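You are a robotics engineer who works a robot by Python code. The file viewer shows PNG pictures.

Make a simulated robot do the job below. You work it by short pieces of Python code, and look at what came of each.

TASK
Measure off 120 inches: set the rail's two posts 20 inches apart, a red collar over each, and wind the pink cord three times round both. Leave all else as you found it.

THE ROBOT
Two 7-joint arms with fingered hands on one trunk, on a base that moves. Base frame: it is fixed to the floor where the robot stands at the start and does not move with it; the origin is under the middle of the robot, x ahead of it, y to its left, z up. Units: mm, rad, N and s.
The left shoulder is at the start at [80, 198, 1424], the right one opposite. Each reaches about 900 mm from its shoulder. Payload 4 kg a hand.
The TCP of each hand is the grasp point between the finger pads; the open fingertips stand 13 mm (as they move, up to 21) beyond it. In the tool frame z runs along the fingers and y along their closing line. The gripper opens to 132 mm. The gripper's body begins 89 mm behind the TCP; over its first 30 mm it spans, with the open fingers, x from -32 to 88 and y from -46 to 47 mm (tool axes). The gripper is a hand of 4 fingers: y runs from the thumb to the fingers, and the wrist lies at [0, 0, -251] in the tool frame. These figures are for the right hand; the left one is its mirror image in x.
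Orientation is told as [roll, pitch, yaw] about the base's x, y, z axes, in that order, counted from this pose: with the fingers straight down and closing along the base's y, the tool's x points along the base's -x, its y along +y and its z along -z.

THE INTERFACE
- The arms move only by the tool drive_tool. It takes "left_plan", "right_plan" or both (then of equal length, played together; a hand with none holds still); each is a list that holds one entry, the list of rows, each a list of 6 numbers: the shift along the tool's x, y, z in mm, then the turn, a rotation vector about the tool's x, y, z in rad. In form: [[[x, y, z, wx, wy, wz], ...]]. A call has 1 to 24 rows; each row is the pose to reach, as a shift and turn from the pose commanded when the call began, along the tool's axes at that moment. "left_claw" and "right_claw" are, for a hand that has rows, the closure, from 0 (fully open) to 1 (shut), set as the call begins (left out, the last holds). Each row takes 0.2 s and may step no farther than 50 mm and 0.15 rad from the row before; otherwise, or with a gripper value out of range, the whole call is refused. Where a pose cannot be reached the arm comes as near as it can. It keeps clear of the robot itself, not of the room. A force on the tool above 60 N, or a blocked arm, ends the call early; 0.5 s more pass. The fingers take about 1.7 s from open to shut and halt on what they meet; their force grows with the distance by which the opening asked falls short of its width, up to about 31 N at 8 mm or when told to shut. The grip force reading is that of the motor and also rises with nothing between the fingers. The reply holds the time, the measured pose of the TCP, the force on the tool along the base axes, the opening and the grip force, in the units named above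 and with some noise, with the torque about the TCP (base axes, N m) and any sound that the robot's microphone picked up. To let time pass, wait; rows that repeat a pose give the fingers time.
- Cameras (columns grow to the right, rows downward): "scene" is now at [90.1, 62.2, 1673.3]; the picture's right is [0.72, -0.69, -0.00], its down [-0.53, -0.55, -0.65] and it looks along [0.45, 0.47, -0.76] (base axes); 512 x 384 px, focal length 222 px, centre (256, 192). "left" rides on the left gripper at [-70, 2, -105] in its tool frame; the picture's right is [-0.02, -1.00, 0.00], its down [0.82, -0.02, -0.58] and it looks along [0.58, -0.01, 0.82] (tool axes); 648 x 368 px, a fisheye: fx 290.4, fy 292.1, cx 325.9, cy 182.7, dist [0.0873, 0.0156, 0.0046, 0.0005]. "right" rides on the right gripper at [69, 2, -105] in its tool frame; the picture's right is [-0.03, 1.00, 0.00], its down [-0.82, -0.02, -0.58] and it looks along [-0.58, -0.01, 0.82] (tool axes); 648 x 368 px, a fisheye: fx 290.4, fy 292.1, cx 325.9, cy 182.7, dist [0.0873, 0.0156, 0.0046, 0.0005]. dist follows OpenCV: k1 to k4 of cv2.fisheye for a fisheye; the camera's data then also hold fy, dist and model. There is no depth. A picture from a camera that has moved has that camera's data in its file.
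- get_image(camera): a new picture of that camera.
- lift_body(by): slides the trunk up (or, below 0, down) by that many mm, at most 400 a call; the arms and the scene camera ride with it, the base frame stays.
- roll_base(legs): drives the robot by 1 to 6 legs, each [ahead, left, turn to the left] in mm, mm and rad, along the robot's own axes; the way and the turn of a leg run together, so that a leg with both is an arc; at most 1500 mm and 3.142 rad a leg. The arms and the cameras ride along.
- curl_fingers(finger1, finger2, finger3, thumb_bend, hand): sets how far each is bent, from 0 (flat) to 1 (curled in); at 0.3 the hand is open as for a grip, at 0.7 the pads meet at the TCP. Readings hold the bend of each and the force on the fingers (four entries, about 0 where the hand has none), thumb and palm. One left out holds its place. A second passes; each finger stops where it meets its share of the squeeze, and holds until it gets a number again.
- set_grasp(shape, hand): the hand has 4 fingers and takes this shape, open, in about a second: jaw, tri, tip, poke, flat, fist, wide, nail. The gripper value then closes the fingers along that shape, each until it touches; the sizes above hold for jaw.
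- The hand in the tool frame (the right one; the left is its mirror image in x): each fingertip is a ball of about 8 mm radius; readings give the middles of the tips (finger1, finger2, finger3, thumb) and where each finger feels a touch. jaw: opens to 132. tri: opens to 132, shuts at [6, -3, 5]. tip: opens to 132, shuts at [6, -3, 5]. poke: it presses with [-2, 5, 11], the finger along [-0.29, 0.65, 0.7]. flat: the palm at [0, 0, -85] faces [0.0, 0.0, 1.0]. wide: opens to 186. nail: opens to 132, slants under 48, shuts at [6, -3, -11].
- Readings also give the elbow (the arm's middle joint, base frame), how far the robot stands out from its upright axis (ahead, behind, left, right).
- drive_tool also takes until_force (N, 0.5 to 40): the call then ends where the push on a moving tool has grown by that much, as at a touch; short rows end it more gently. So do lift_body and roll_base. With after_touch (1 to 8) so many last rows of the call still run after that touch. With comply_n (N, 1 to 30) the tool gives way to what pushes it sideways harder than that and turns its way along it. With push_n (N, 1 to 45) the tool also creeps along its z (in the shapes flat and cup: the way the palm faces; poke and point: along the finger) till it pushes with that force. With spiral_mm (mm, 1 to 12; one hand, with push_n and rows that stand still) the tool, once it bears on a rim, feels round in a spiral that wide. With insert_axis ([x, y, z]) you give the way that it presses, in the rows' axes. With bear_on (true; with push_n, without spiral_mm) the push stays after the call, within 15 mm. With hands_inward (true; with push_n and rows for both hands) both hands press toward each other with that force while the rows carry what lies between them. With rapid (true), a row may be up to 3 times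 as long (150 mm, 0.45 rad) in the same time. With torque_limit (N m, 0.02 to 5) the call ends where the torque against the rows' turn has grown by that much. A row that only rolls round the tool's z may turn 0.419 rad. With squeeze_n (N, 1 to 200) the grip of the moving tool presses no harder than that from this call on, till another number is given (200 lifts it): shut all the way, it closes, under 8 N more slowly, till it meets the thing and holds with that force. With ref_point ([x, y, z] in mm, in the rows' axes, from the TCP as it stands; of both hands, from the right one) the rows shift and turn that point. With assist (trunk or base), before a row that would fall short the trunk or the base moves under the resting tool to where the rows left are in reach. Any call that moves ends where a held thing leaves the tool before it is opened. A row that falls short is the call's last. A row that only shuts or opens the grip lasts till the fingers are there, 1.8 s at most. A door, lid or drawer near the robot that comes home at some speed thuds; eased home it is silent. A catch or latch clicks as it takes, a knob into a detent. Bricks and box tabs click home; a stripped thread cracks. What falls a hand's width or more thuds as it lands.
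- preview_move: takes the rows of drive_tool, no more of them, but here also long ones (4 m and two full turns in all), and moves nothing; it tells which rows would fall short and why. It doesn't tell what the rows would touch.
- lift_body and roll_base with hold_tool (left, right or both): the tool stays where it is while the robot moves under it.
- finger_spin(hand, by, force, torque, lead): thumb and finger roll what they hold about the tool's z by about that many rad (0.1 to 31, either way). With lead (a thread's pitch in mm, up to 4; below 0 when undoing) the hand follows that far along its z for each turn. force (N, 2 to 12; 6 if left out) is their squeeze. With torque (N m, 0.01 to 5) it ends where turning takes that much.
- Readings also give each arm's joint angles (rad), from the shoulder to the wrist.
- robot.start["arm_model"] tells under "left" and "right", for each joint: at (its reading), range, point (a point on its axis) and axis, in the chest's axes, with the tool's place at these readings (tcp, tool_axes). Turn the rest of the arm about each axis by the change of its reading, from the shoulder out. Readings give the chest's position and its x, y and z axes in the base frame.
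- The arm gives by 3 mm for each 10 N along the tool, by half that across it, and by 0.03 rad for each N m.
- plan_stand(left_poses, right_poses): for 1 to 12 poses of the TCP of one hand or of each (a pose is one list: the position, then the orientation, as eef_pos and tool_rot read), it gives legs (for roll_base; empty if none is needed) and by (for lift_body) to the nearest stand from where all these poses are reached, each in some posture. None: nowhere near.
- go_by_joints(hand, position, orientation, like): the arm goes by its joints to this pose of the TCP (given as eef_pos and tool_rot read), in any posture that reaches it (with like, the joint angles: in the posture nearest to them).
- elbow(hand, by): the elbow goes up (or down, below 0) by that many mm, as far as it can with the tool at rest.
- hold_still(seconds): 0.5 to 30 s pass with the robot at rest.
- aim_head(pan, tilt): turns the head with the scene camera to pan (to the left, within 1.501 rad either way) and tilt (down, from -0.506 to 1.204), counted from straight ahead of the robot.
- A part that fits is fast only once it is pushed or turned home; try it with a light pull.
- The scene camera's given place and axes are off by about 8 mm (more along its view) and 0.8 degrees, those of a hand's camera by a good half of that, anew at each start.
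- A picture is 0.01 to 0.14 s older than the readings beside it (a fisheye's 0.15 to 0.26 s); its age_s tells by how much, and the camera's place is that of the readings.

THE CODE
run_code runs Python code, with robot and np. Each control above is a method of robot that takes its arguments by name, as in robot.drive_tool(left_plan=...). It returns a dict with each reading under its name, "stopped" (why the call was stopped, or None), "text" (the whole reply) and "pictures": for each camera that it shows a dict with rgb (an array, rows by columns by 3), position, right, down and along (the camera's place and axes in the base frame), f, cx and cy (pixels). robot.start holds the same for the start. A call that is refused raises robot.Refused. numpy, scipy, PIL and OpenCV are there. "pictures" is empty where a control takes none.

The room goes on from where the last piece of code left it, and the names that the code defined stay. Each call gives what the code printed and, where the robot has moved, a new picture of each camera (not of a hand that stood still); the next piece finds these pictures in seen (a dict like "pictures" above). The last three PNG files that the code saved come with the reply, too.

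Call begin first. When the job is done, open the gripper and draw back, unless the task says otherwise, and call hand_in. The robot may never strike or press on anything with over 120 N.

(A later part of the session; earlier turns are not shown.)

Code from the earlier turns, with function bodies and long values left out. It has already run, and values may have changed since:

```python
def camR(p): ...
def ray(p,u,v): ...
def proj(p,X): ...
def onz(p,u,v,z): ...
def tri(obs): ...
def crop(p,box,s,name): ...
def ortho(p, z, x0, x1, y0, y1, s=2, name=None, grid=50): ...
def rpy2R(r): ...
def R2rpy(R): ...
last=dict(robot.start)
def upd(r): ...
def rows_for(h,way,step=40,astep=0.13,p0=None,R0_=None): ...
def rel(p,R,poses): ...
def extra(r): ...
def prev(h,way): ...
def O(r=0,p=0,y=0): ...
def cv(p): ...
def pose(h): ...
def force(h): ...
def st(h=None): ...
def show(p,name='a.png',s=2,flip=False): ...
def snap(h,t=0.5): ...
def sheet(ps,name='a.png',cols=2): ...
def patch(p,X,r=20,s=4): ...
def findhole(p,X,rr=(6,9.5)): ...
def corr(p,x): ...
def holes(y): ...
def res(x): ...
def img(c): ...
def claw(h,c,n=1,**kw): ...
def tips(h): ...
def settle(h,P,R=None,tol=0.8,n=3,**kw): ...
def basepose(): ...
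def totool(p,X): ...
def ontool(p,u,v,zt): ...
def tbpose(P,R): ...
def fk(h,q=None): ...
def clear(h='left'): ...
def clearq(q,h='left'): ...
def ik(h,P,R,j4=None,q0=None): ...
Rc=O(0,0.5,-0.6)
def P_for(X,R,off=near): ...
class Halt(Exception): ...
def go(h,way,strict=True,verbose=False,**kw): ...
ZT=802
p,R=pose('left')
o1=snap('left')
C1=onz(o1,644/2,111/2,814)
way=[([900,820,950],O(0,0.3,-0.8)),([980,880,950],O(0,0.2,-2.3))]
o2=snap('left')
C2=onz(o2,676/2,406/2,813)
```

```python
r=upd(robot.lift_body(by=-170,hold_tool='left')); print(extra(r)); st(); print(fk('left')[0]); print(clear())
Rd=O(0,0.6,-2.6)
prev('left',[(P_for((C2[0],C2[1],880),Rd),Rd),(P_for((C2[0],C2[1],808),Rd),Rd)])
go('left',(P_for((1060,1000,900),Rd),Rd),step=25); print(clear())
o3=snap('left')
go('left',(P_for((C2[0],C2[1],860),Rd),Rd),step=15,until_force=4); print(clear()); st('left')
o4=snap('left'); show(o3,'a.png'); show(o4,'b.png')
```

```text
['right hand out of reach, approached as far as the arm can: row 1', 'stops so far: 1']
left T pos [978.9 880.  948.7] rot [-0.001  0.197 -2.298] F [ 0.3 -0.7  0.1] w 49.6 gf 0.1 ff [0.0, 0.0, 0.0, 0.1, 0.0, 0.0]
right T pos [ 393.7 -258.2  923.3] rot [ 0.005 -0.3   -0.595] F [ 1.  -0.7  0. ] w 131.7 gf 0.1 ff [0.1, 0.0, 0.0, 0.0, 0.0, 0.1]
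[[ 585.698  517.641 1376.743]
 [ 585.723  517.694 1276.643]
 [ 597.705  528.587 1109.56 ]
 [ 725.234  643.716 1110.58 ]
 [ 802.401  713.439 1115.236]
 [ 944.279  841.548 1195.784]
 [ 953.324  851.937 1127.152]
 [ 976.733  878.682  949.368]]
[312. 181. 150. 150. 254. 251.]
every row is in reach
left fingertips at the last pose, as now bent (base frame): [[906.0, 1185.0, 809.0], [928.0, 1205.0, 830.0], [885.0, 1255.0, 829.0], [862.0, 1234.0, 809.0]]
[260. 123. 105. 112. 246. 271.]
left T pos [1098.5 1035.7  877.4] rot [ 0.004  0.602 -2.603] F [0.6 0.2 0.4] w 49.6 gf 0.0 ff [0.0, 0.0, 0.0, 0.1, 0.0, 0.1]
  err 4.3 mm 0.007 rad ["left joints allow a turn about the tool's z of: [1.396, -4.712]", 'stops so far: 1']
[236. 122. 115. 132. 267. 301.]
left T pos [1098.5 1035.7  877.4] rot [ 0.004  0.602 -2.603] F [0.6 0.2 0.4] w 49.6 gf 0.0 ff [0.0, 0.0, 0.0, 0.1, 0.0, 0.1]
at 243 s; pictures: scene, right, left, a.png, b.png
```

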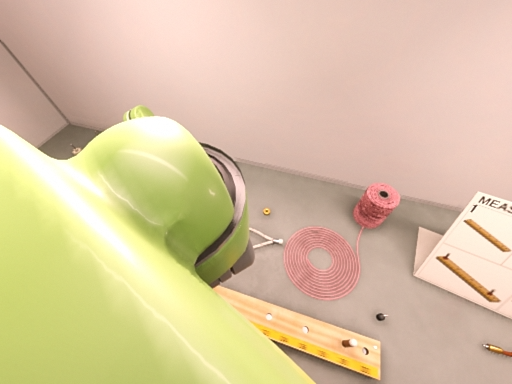

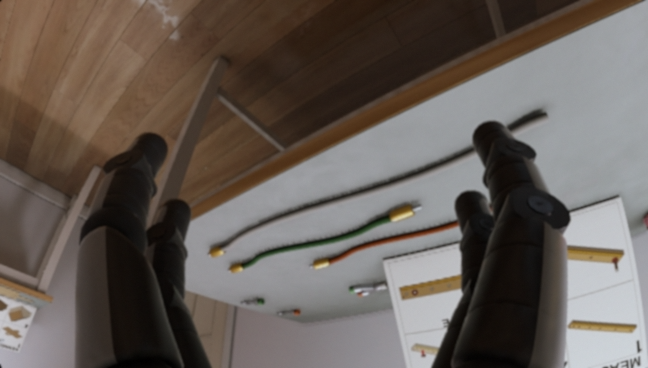

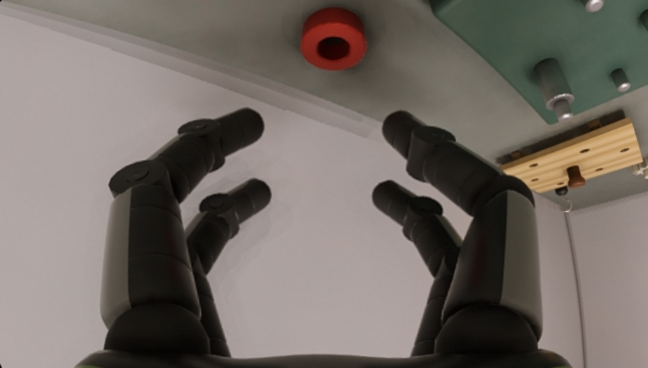

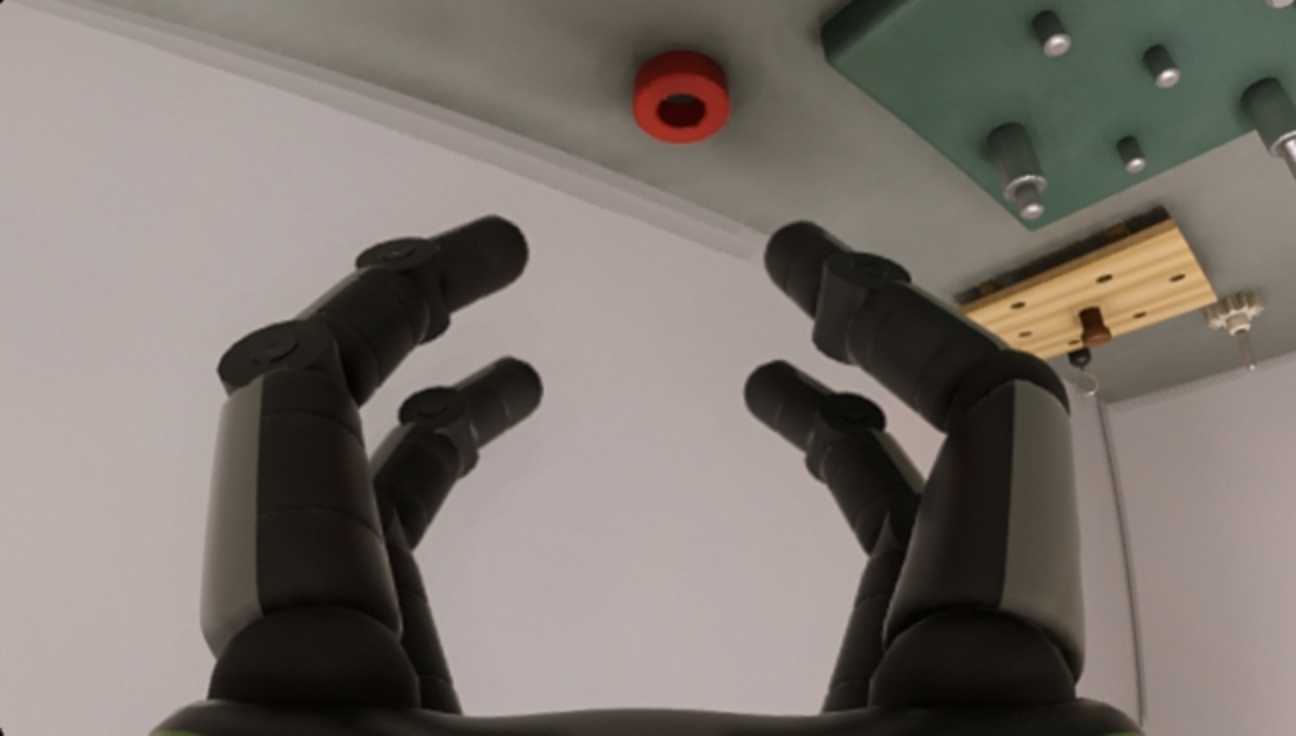

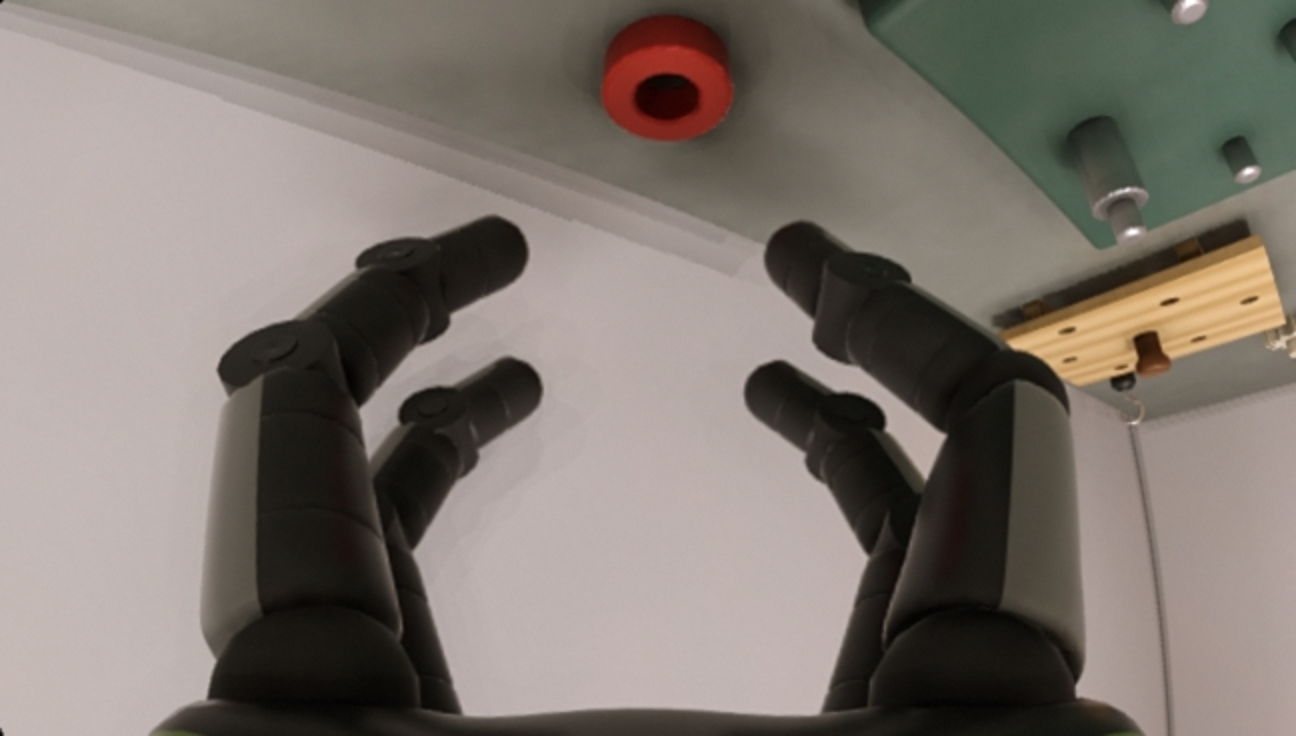

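```python
print(tri([(o4,667/2,95/2),(o3,682/2,110/2),(o2,676/2,406/2)]))
C2=onz(o4,667/2,95/2,813); print(C2)
go('left',(P_for((C2[0],C2[1],830),Rd),Rd),step=10,hold=1,until_force=4); print(clear(),tips('left'))
r=go('left',(P_for((C2[0],C2[1],803),Rd),Rd),step=3,until_force=2.5); print(clear(),tips('left'))
o5=snap('left'); show(o5)
```

```text
(array([1089.744, 1035.759,  809.729]), [array([0.5, 0.8]), array([-0.4, -1. ]), array([-0. ,  0.2])])
[1086.774 1033.477  813.   ]
[233. 119. 113. 130. 264. 304.] [[1103.358 1004.465  831.086]
 [1128.614 1020.055  851.996]
 [1095.934 1076.601  851.396]
 [1068.744 1060.665  831.048]]
left T pos [1097.3 1039.5  825.7] rot [-0.003  0.601 -2.6  ] F [0.2 0.1 1. ] w 49.9 gf 0.0 ff [0.9, 0.0, 0.1, 0.0, 0.1, 0.0]
STOPPED stopped in row 10 (left hand): the force on the tool changed by as much as was asked; the commanded pose now lies on the row's line, as far along as the tool got
  err 8.4 mm 0.003 rad ["left joints allow a turn about the tool's z of: [1.222, -4.712]", 'stops so far: 1', "stopped in row 10 (left hand): the force on the tool changed by as much as was asked; the commanded pose now lies on the row's line, as far along as the tool got"]
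[231. 121. 114. 131. 265. 308.] [[1104.151 1004.329  810.589]
 [1128.981 1020.781  832.087]
 [1096.157 1077.244  831.541]
 [1069.016 1061.263  811.162]]
at 248 s; pictures: scene, left, a.png
```

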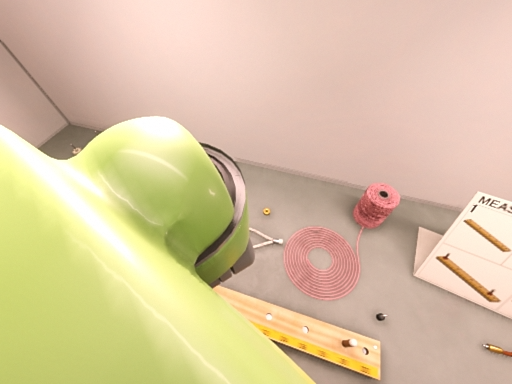

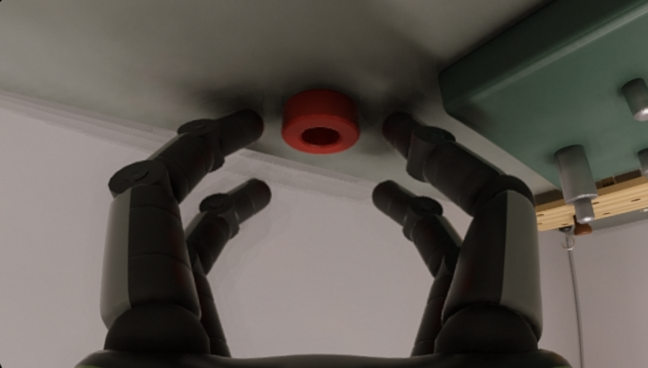

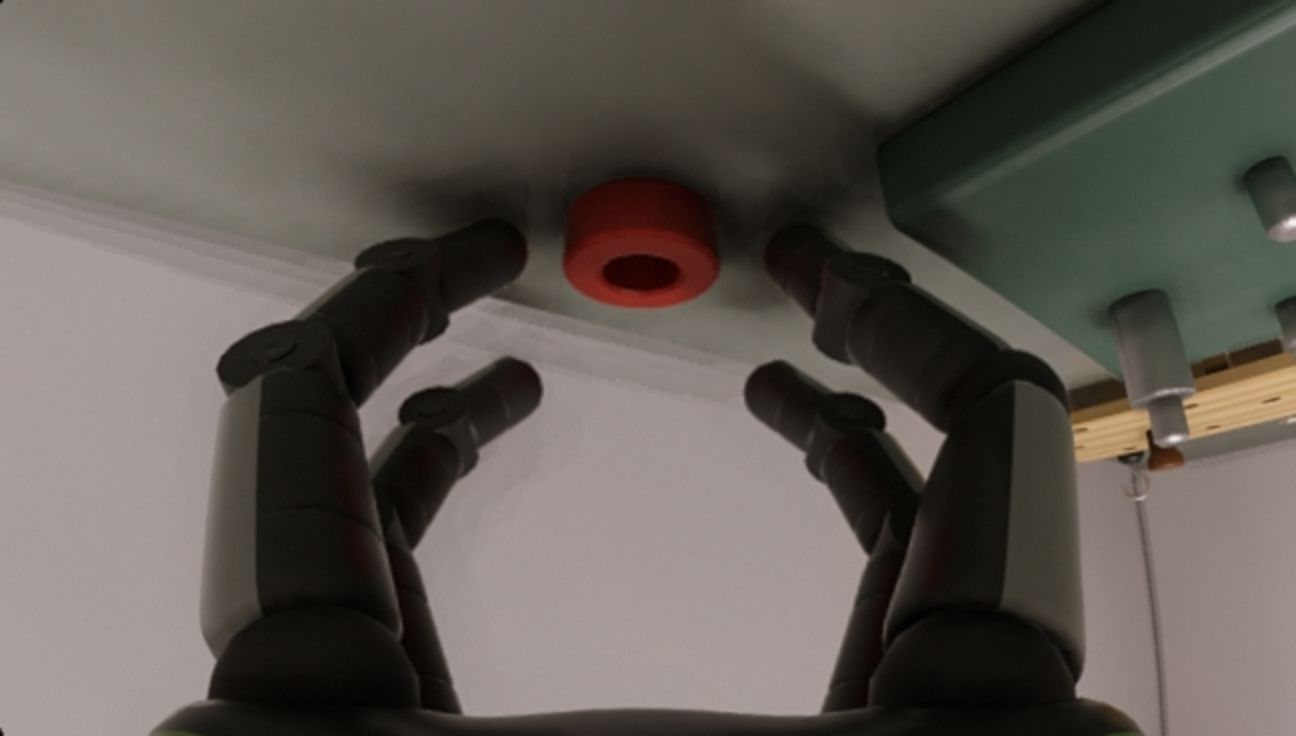

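```python
p,R=pose('left'); go('left',(p+[0,0,1.2],None))
claw('left',1.0,squeeze_n=10); claw('left',1.0,n=6); st('left'); print(last['left_fingertips'])
p,R=pose('left'); go('left',(p+[-5,-5,30],None),step=6); st('left')
o6=snap('left'); show(o6,'a.png')
```

```text
left T pos [1094.7 1040.1  825.6] rot [-0.003  0.6   -2.603] F [ 0.8  0.2 -0.5] w 17.2 gf 10.7 ff [8.9, 0.1, 0.0, 0.0, 9.0, 0.0]
[[-17.3, 22.0, 5.2], [17.7, 7.0, 4.9], [18.4, -3.3, 5.0], [-18.6, -22.0, 5.1]]
left T pos [1091.9 1034.7  856.2] rot [-0.003  0.6   -2.603] F [0.5 0.8 0.1] w 17.3 gf 9.8 ff [8.8, 0.1, 0.1, 0.0, 9.0, 0.0]
at 254 s; pictures: scene, left, a.png
```

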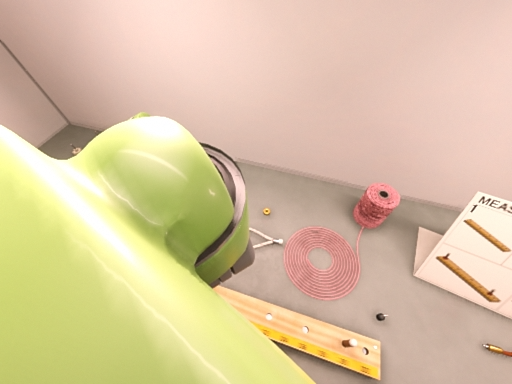

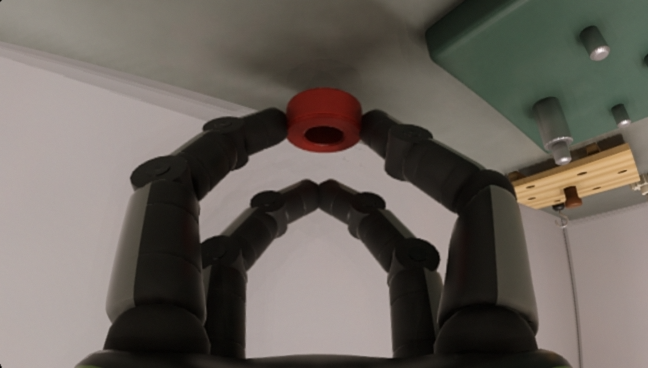

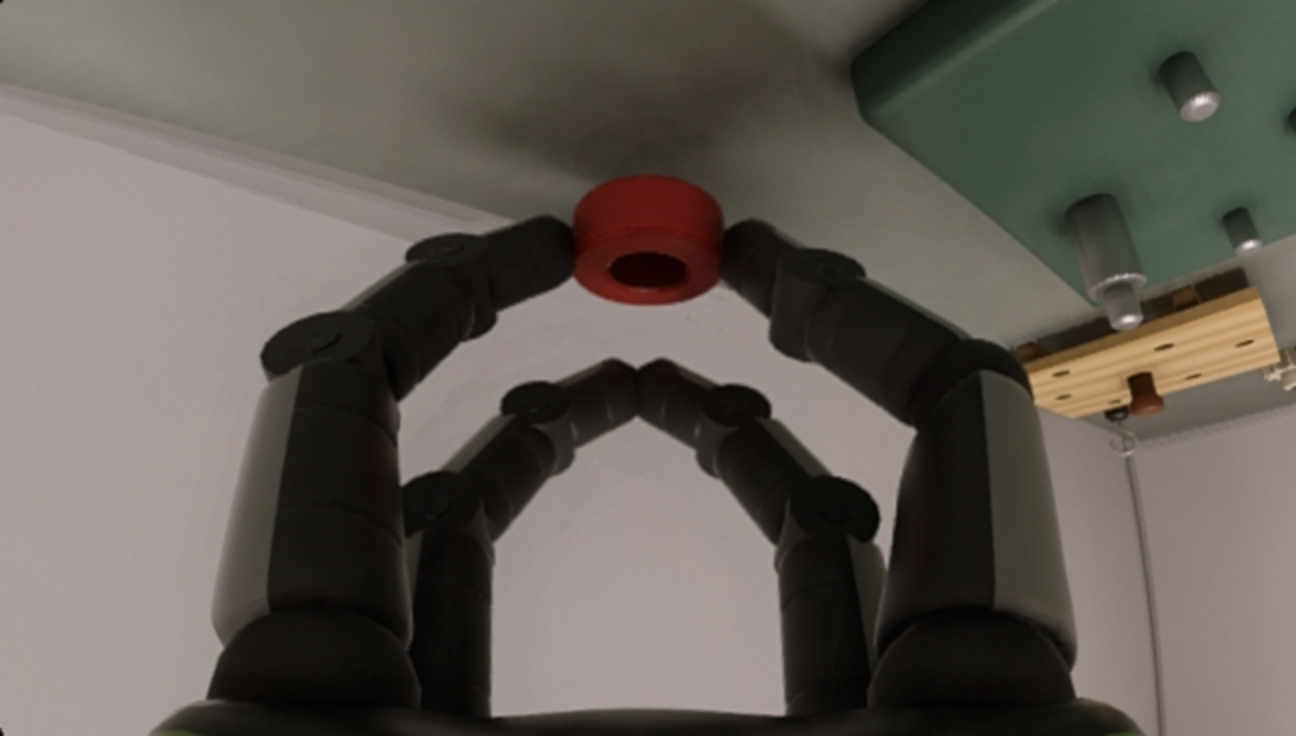

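```python
go('left',[(P_for((1070,990,850),Rd),None),(P_for((1030,880,850),Rd),None)],step=20); print(clear()); print(fk('left')[0][2:5])
r=upd(robot.lift_body(by=150,hold_tool='left')); print(extra(r)); print(clear()); st('left')
Re=O(0,0.6,-1.4)
way=[(P_for((1000,820,860),Re),Re),(P_for((950,720,835),Re),Re)]
prev('left',way)
go('left',way,step=20,astep=0.1); print(clear()); st('left')
r=go('left',(P_for((950,720,806),Re),None),step=3,until_force=2.5); print(tips('left'))
claw('left',0.62,n=3)
p,R=pose('left'); go('left',(p+[0,0,80],None),step=15)
o7=snap('left'); show(o7,'a.png')
```

```text
[336. 205. 152. 142. 208. 244.]
[[ 576.588  510.753 1110.273]
 [ 689.411  610.18  1027.181]
 [ 767.21   678.8   1018.45 ]]
['stops so far: 1']
[372. 222. 156. 145. 207. 244.]
left T pos [1040.4  884.   863.9] rot [-0.004  0.604 -2.603] F [ 0.3  0.9 -0.4] w 17.3 gf 10.9 ff [8.5, 0.1, 0.0, 0.0, 8.7, 0.0]
every row is in reach
left fingertips at the last pose, as now bent (base frame): [[826.0, 886.0, 837.0], [802.0, 908.0, 857.0], [793.0, 905.0, 857.0], [785.0, 870.0, 836.0]]
left T pos [949.4 728.7 852.4] rot [-0.008  0.602 -1.405] F [-0.3  0.8  0.3] w 17.6 gf 9.6 ff [8.2, 0.1, 0.0, 0.0, 8.5, 0.1]
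  err 4.7 mm 0.007 rad ["left joints allow a turn about the tool's z of: [3.491, -2.269]", 'stops so far: 1']
[396. 295. 273. 273. 321. 309.]
left T pos [949.4 728.7 852.4] rot [-0.008  0.602 -1.405] F [-0.3  0.8  0.3] w 17.6 gf 9.6 ff [8.2, 0.1, 0.0, 0.0, 8.5, 0.1]
left T pos [948.  733.7 825. ] rot [-0.009  0.6   -1.404] F [-0.1  0.1  1.5] w 17.6 gf 9.9 ff [8.8, 0.0, 0.1, 0.0, 9.4, 0.0]
STOPPED stopped in row 11 (left hand): the force on the tool changed by as much as was asked; the commanded pose now lies on the row's line, as far along as the tool got
  err 5.1 mm 0.003 rad ["left joints allow a turn about the tool's z of: [3.491, -2.269]", 'stops so far: 1', "stopped in row 11 (left hand): the force on the tool changed by as much as was asked; the commanded pose now lies on the row's line, as far along as the tool got"]
[[971.489 726.309 810.777]
 [951.945 752.062 830.898]
 [941.691 750.926 831.287]
 [928.327 717.67  810.452]]
at 271 s; pictures: scene, right, left, a.png
```

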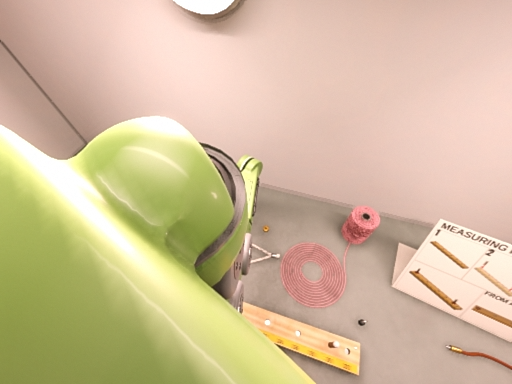

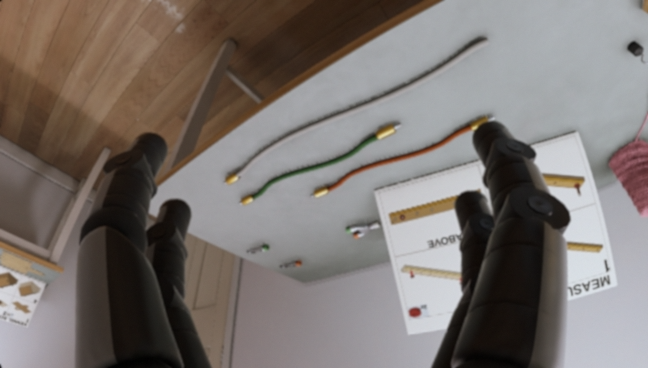

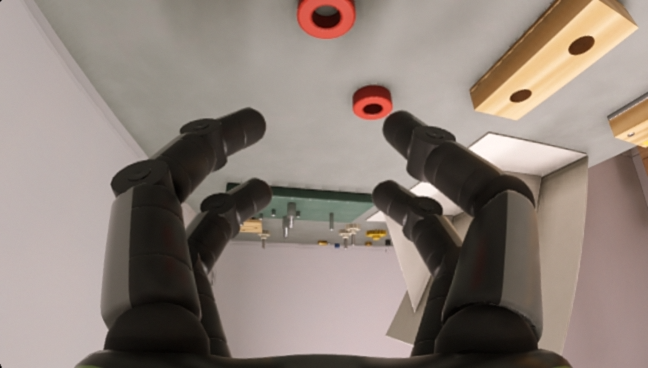

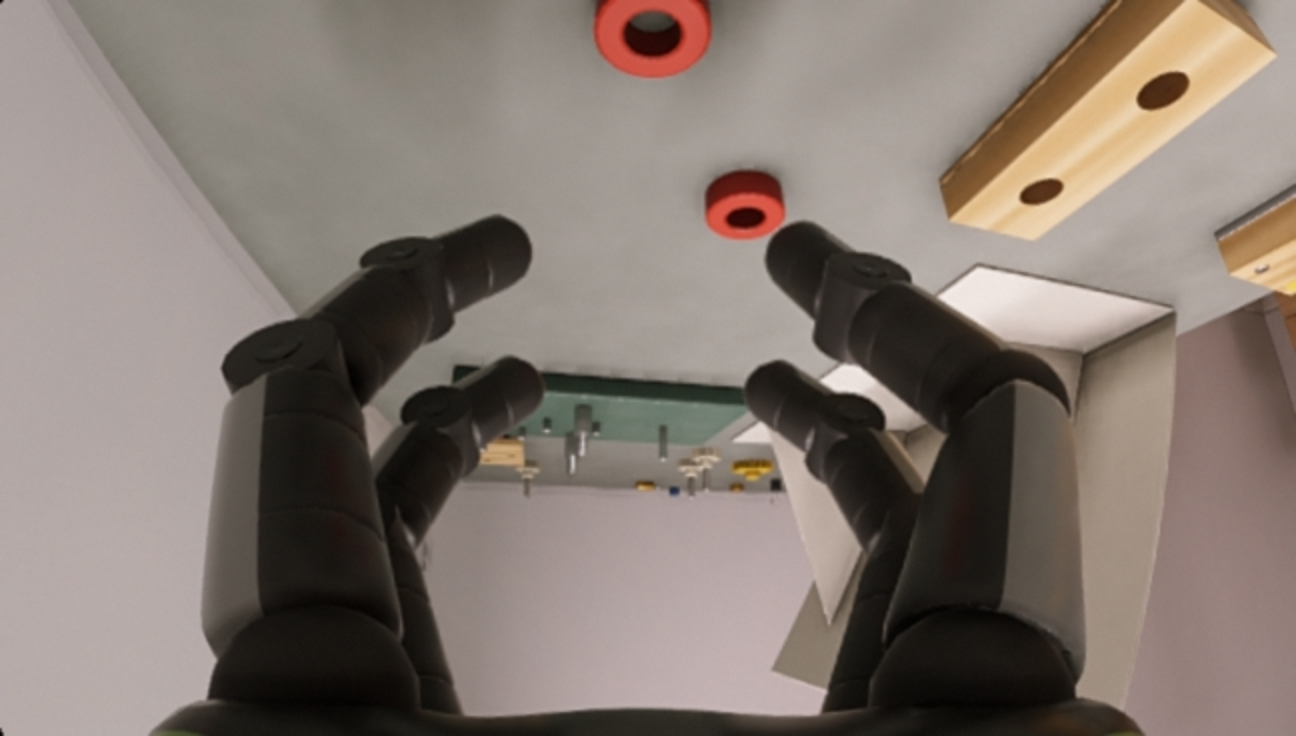

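```python
Rg=O(0,0,-np.pi/2)
go('left',([950,722,900],Rg),step=20,hold=1); print(clear())
q1=snap('left')
def findred(p,X,z):
    im,P,uv=patch(p,np.array([X[0],X[1],z]),r=35,s=4)
    f=im.astype(float); m=(f[...,0]>1.6*f[...,1]+10)&(f[...,0]>1.6*f[...,2]+10)
    return im,m
show(q1)
```

```text
[408. 272. 221. 217. 258. 257.]
at 273 s; pictures: scene, left, a.png
```

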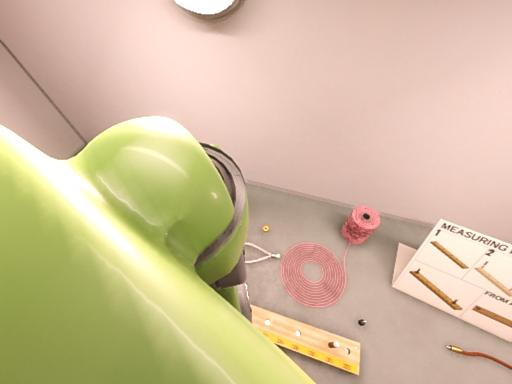

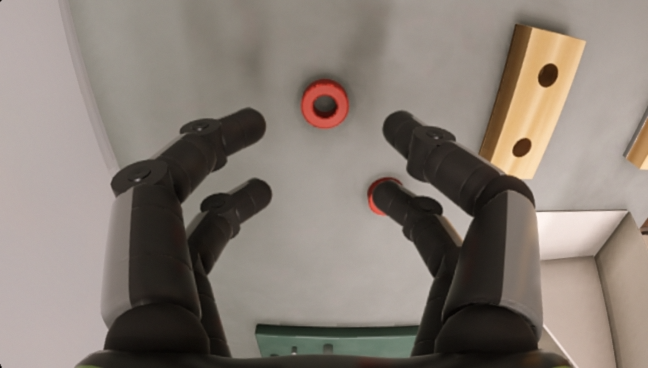

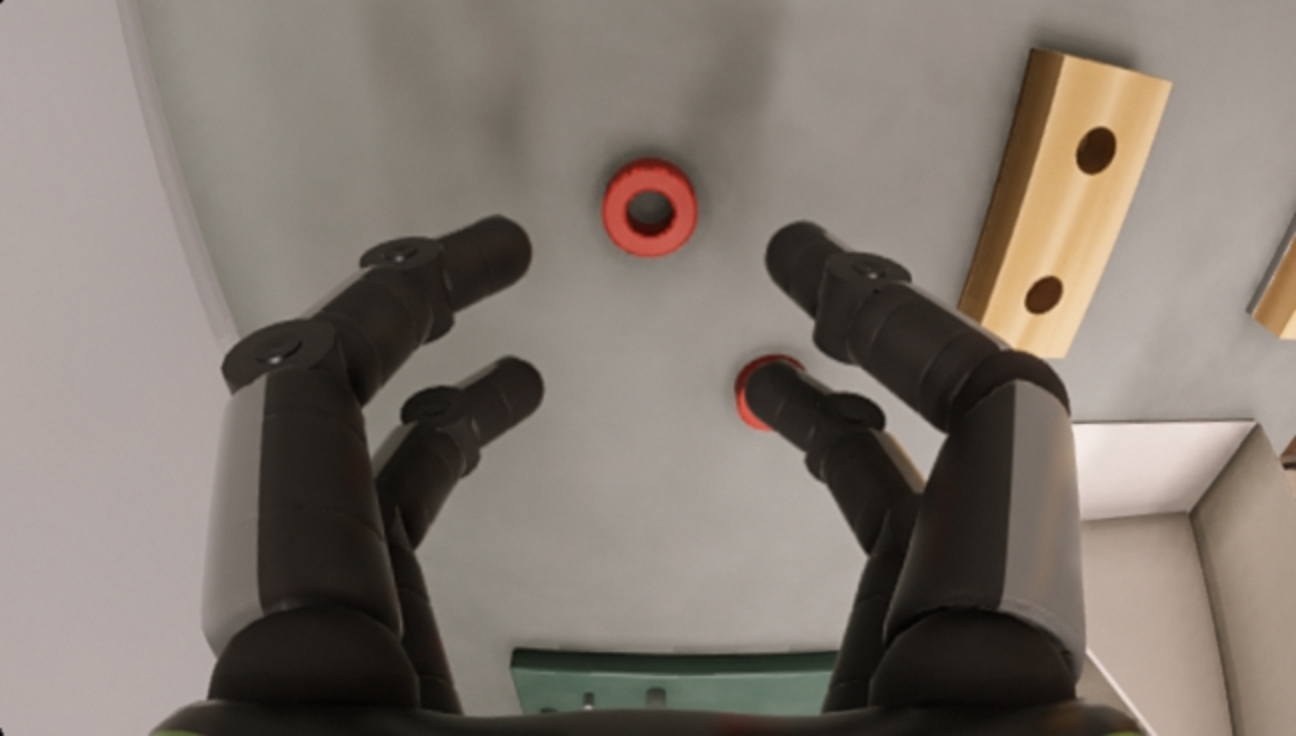

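```python
C2=onz(q1,650/2,212/2,814); print(C2)
def grab4(C,R):
    go('left',([C[0],C[1],835],R),step=15,hold=1); print(clear())
    r=go('left',([C[0],C[1],808],R),step=3,until_force=2.5); print(tips('left'))
    p,_=pose('left'); go('left',([C[0],C[1],p[2]+1.5],R),hold=1)
    claw('left',1.0,squeeze_n=14); claw('left',1.0,n=6); st('left'); print(last['left_fingertips'])
    a=snap('left')
    p,_=pose('left'); go('left',(p+[0,0,30],None),step=6); st('left')
    return a,snap('left')
a,b=grab4(C2,Rg); show(a,'a.png'); show(b,'b.png')
```

```text
[947.303 723.639 814.   ]
[397. 262. 210. 203. 253. 256.]
left T pos [947.8 723.7 815.4] rot [-0.001 -0.002 -1.571] F [-1.1  0.3  1.2] w 49.8 gf 0.0 ff [0.0, 0.0, 1.0, 0.0, 0.0, 0.0]
STOPPED stopped in row 9 (left hand): the force on the tool changed by as much as was asked; the commanded pose now lies on the row's line, as far along as the tool got
  err 7.4 mm 0.002 rad ["left joints allow a turn about the tool's z of: [2.967, -3.142]", 'stops so far: 1', "stopped in row 9 (left hand): the force on the tool changed by as much as was asked; the commanded pose now lies on the row's line, as far along as the tool got"]
[[980.67  705.397 811.004]
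 [980.977 741.596 810.631]
 [915.175 741.605 808.497]
 [914.17  704.909 810.371]]
left T pos [947.8 723.3 815.5] rot [ 0.006 -0.002 -1.575] F [ 0.6 -0.1 -0.5] w 10.3 gf 14.1 ff [15.6, 11.0, 16.0, 0.0, 9.7, 0.0]
[[-18.1, 11.4, 3.4], [17.8, 9.8, 3.8], [17.9, -11.1, 3.4], [-18.6, -7.6, 3.3]]
left T pos [946.9 722.8 847.3] rot [ 0.006  0.    -1.575] F [-0.  -0.6 -0.3] w 9.1 gf 14.3 ff [17.0, 11.9, 16.1, 0.1, 8.9, 0.0]
at 284 s; pictures: scene, left, a.png, b.png
```

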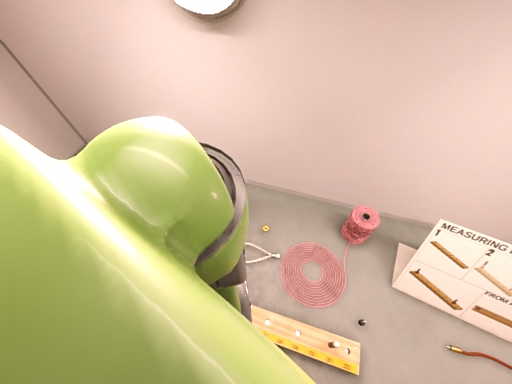

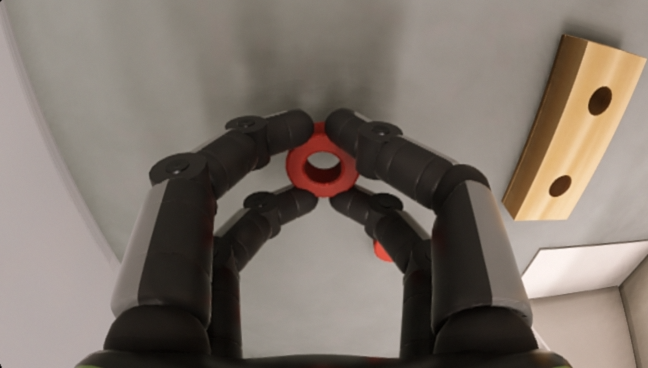

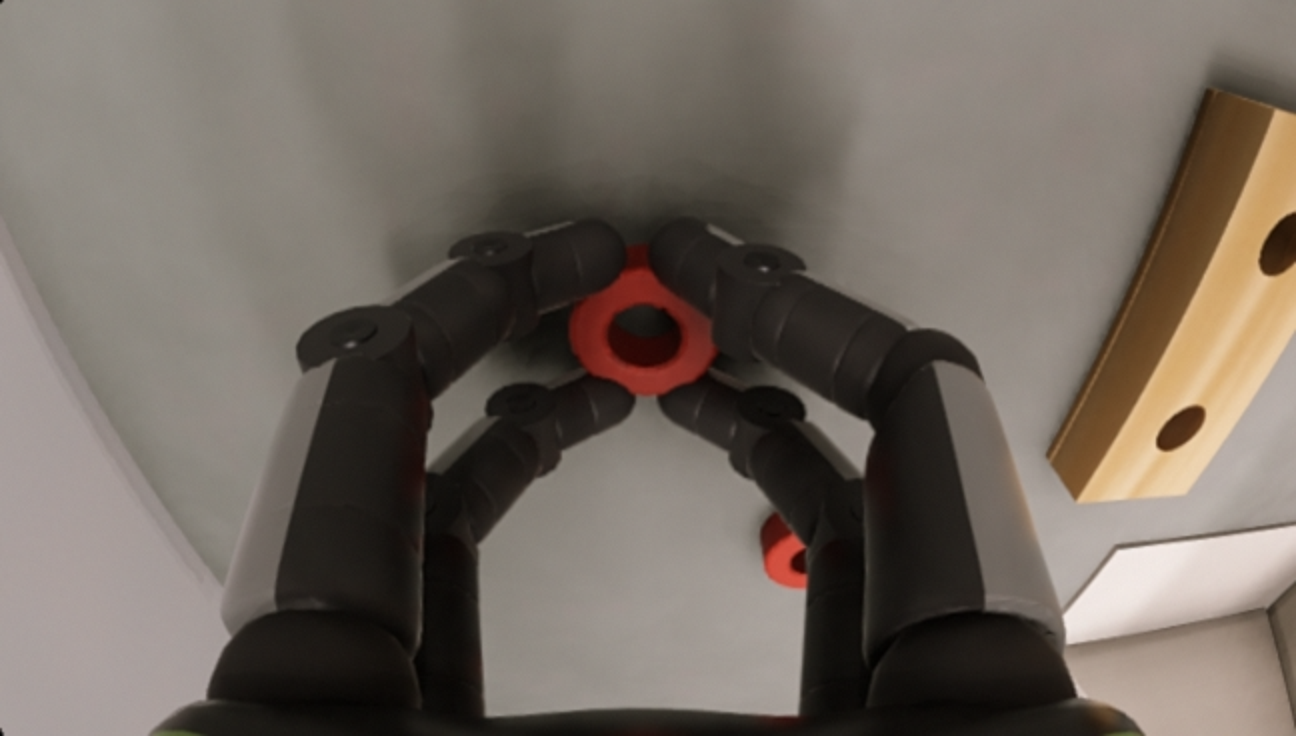

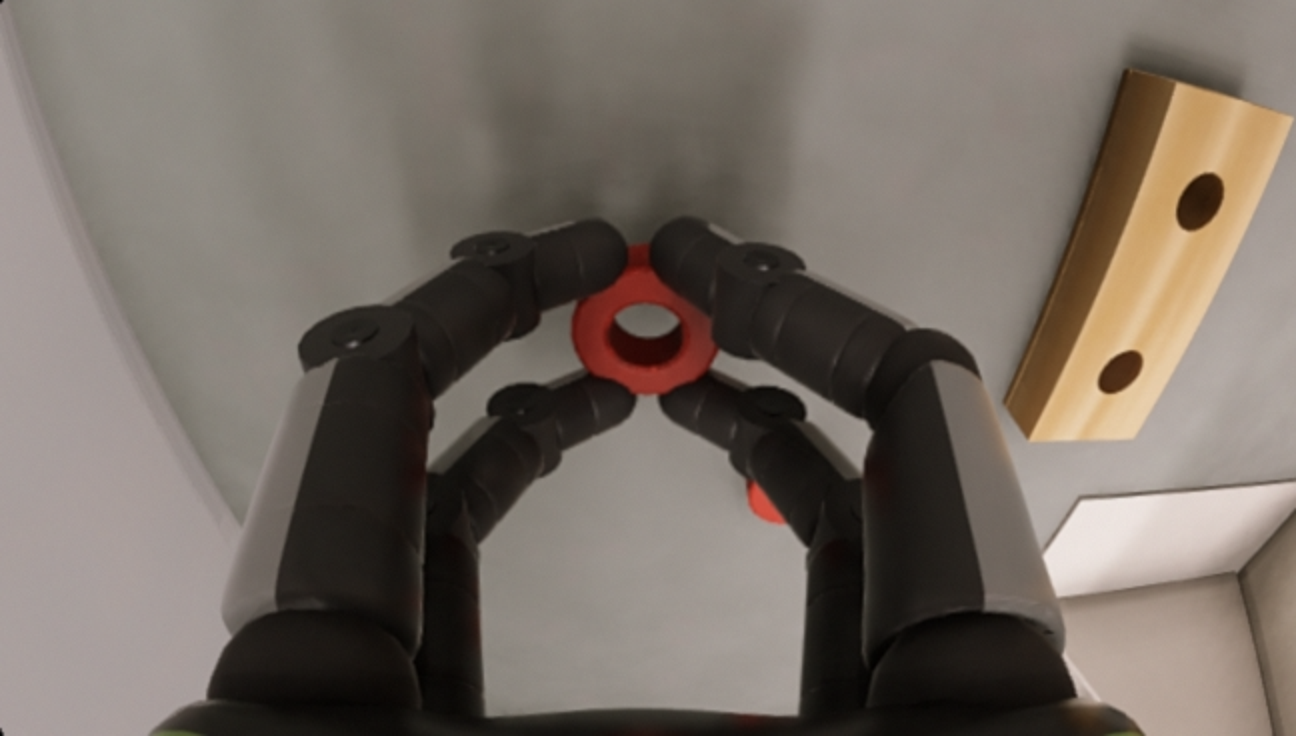

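```python
claw('left',1.0,squeeze_n=9,n=3); st('left')
go('left',[([950,700,990],None),([960,480,1010],None),([930,380,1020],None)],step=30); st('left')
r=upd(robot.roll_base(legs=[[0,0,0.6]])); print(basepose(),extra(r)); st(); print(clear())
r=upd(robot.roll_base(legs=[[-190,0,0]])); print(basepose(),extra(r)); st()
upd(robot.aim_head(pan=0,tilt=0.95))
way=[([660,500,980],Rg),([594.5,213,930],Rg)]
prev('left',way)
go('left',way,step=30,hold=2,verbose=True)
a=snap('left'); show(a)
```

```text
left T pos [947.  722.7 847. ] rot [ 0.006  0.    -1.575] F [-0.4 -0.2  0.1] w 9.9 gf 9.3 ff [12.9, 9.0, 13.7, 0.0, 7.6, 0.0]
left T pos [ 932.   377.9 1019.4] rot [ 0.006  0.    -1.575] F [ 0.   0.8 -0.1] w 10.0 gf 9.0 ff [12.7, 7.9, 13.4, 0.0, 6.6, 0.0]
[406.477 398.873   0.011] ['stops so far: 1']
left T pos [ 852.9  678.7 1020.8] rot [ 0.004  0.004 -0.967] F [-0.3 -0.9  0.7] w 10.6 gf 9.2 ff [12.5, 8.1, 13.0, 0.0, 6.6, 0.0]
right T pos [ 770.5 -150.7 1072.9] rot [ 0.005 -0.3    0.009] F [-0.8 -0.5 -0.3] w 131.7 gf 0.0 ff [0.0, 0.0, 0.1, 0.1, 0.1, 0.0]
[445. 297. 240. 237. 245. 196.]
[216.152 399.151   0.014] ['stops so far: 1']
left T pos [ 654.8  679.8 1020.5] rot [ 0.006  0.001 -0.96 ] F [ 0.3  0.  -0.2] w 10.5 gf 9.1 ff [12.7, 8.1, 13.9, 0.0, 6.2, 0.1]
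right T pos [ 581.3 -152.6 1072.7] rot [ 0.003 -0.302  0.017] F [-0.3 -0.6  0.6] w 131.7 gf 0.0 ff [0.1, 0.1, 0.0, 0.0, 0.0, 0.0]
every row is in reach
left fingertips at the last pose, as now bent (base frame): [[561.0, 299.0, 926.0], [553.0, 334.0, 926.0], [532.0, 330.0, 926.0], [541.0, 294.0, 926.0]]
left T pos [593.  211.1 931.1] rot [-0.003 -0.003 -1.574] F [-0.2  0.  -0.4] w 10.6 gf 8.9 ff [12.9, 8.2, 13.3, 0.0, 6.8, 0.1]
  err 2.6 mm 0.005 rad ["left joints allow a turn about the tool's z of: [4.712, -1.571]", 'stops so far: 1']
at 300 s; pictures: scene, right, left, a.png
```

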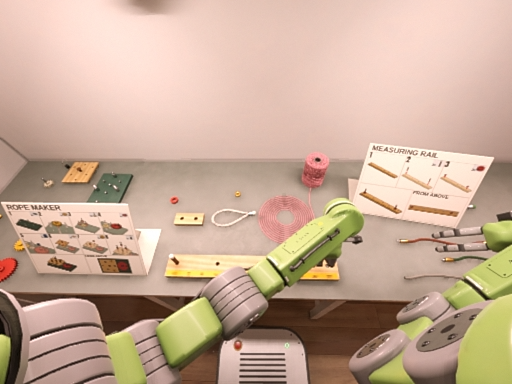

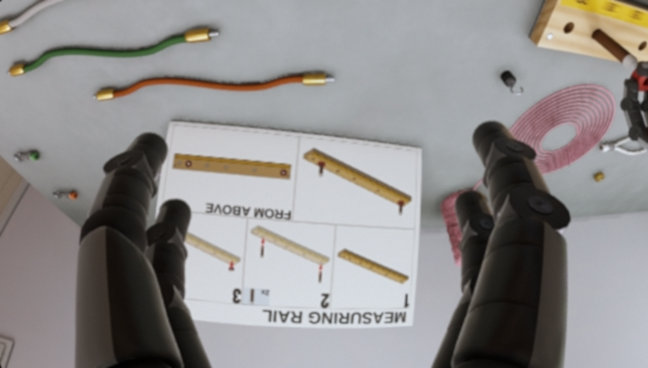

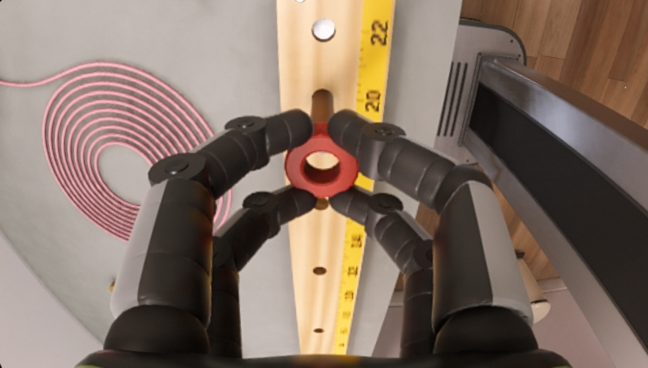

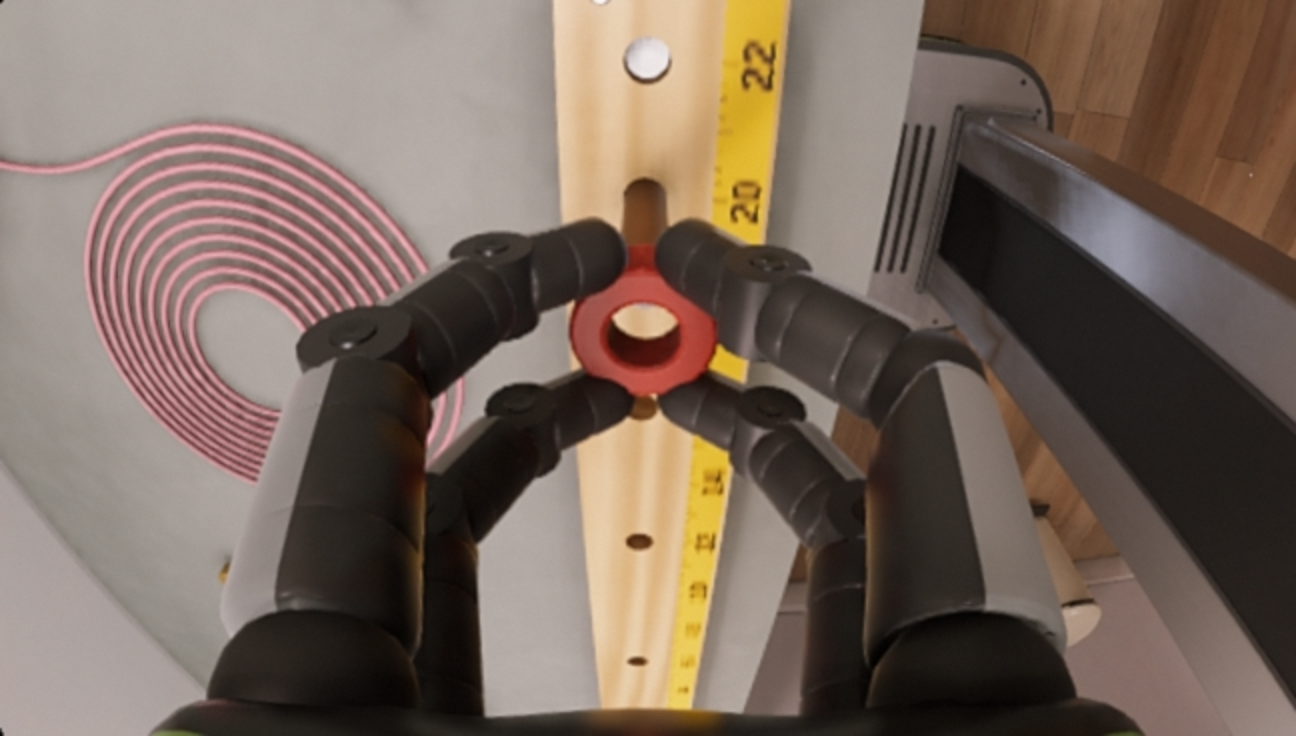

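```python
print(onz(a,648/2,60/2,822.5),onz(a,645/2,178/2,822.5),'collar in tool',ontool(a,643/2,335/2,0))
P20=np.array([594.3,213.2])
r=go('left',([P20[0],P20[1],912],Rg),step=5,hold=2,until_force=2.5,verbose=True)
a=snap('left'); crop(a,(250,60,400,230),5,'a.png')
```

```text
[593.623 162.867 822.5  ] [594.037 205.982 822.5  ] collar in tool [-4.218  0.715  0.   ]
left T pos [594.6 212.8 911.2] rot [ 0.006 -0.003 -1.568] F [ 0.6  1.  -0.1] w 10.6 gf 9.3 ff [12.8, 8.3, 13.4, 0.0, 6.7, 0.0]
  err 0.9 mm 0.007 rad ["left joints allow a turn about the tool's z of: [4.712, -1.571]", 'stops so far: 1']
at 303 s; pictures: scene, left, a.png
```

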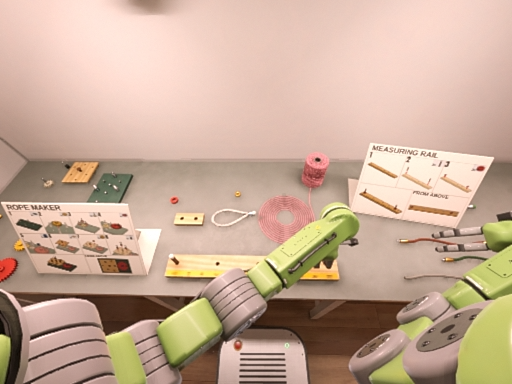

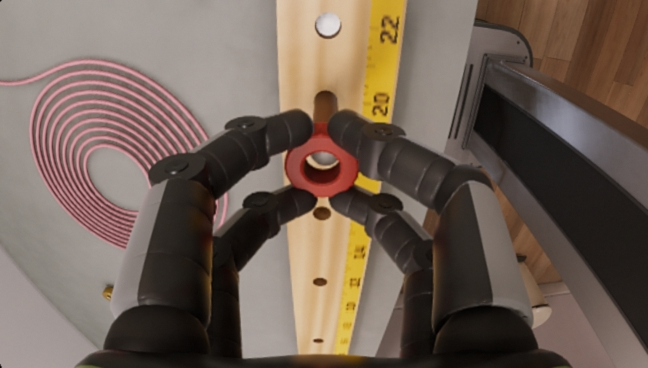

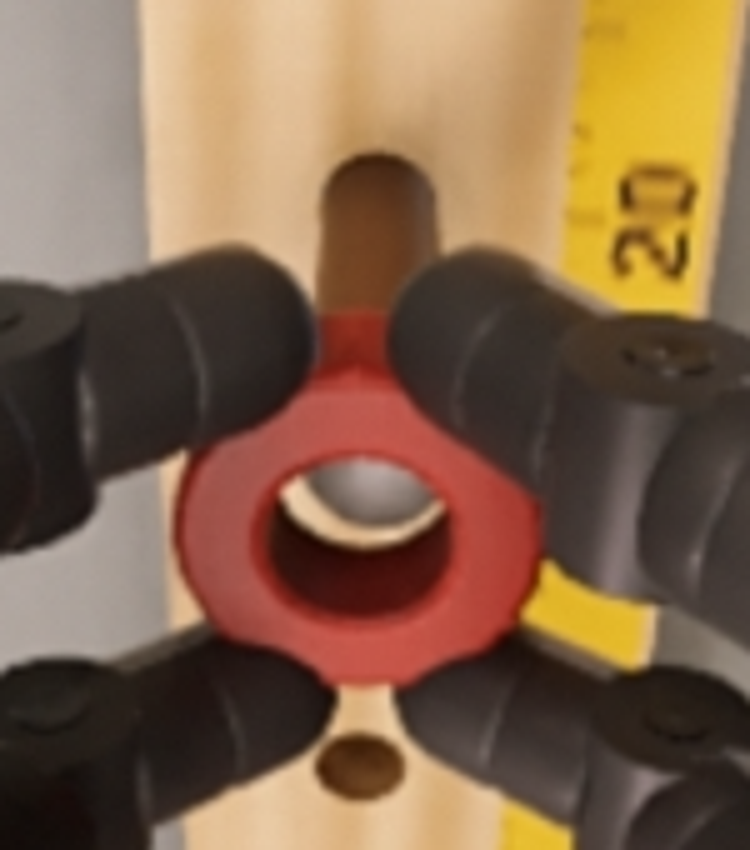

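```python
p,R=pose('left')
r=go('left',[(p+[-1,0.3,-3],None),(p+[-1,0.3,-30],None)],step=2.5,until_force=3,verbose=True)
a=snap('left'); st('left'); crop(a,(250,60,400,230),5,'a.png')
```

```text
left T pos [595.8 214.3 880.3] rot [ 0.006 -0.001 -1.568] F [0.6 0.3 0. ] w 10.5 gf 9.3 ff [12.9, 8.5, 13.5, 0.1, 6.9, 0.0]
  err 2.6 mm 0.002 rad ["left joints allow a turn about the tool's z of: [4.538, -1.571]", 'stops so far: 1']
left T pos [595.8 214.2 880.3] rot [ 0.006 -0.001 -1.568] F [ 0.3 -0.3  0. ] w 10.4 gf 9.4 ff [13.0, 8.4, 13.6, 0.0, 6.9, 0.1]
at 306 s; pictures: scene, left, a.png
```

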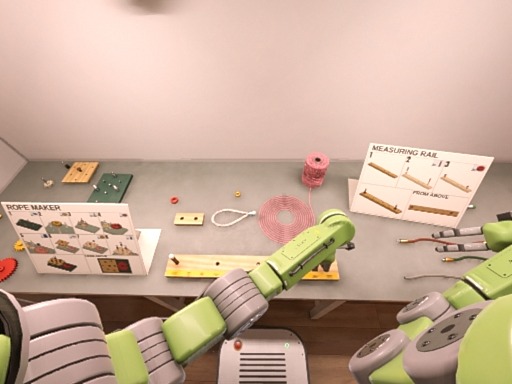

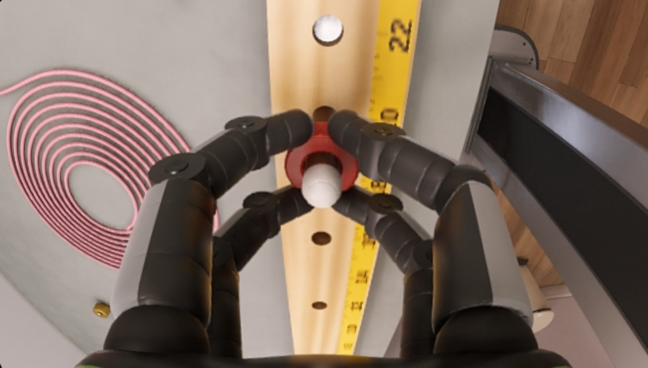

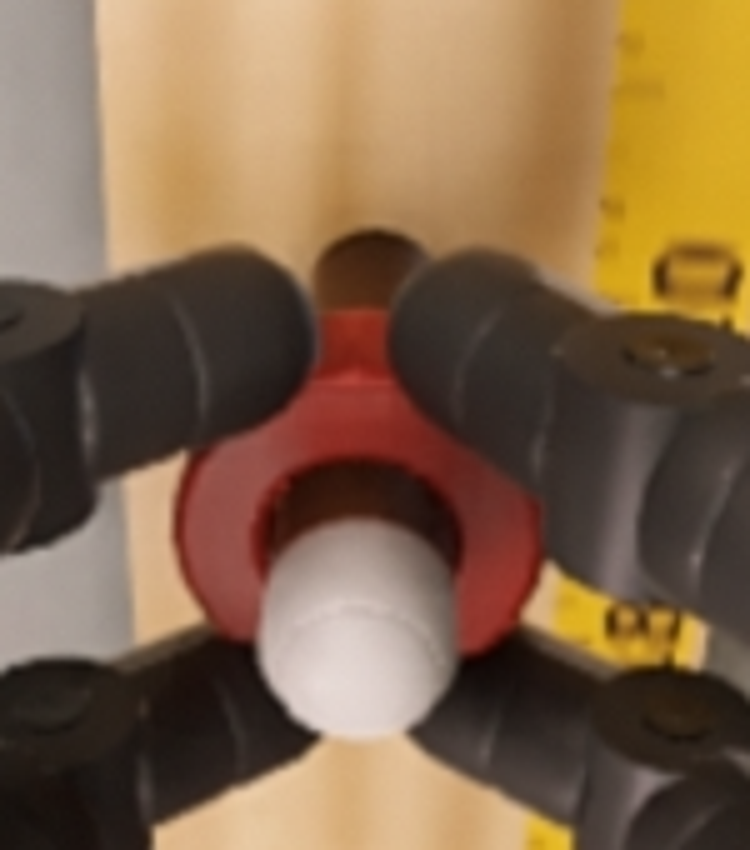

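```python
r=go('left',([594.3,213.6,830],None),step=4,until_force=3,verbose=True)
claw('left',0.62,n=3); st('left')
p,R=pose('left'); go('left',(p+[0,0,100],None),step=12); 
go('left',([600,290,950],O(0,0,-np.pi)))
a=snap('left'); show(a)
```

```text
left T pos [593.4 211.5 840. ] rot [ 0.004  0.003 -1.568] F [-0.3 -0.5  0.8] w 9.9 gf 8.4 ff [13.8, 9.5, 13.1, 0.0, 7.2, 0.0]
STOPPED stopped in row 12 (left hand): the force on the tool changed by as much as was asked; the commanded pose now lies on the row's line, as far along as the tool got
  err 10.3 mm 0.004 rad ["left joints allow a turn about the tool's z of: [4.538, -1.571]", 'stops so far: 1', "stopped in row 12 (left hand): the force on the tool changed by as much as was asked; the commanded pose now lies on the row's line, as far along as the tool got"]
left T pos [593.3 211.6 840.3] rot [ 0.004  0.001 -1.568] F [-0.2 -0.4  0.8] w 51.5 gf 0.0 ff [0.0, 0.0, 0.1, 0.0, 0.1, 0.0]
at 317 s; pictures: scene, left, a.png
```

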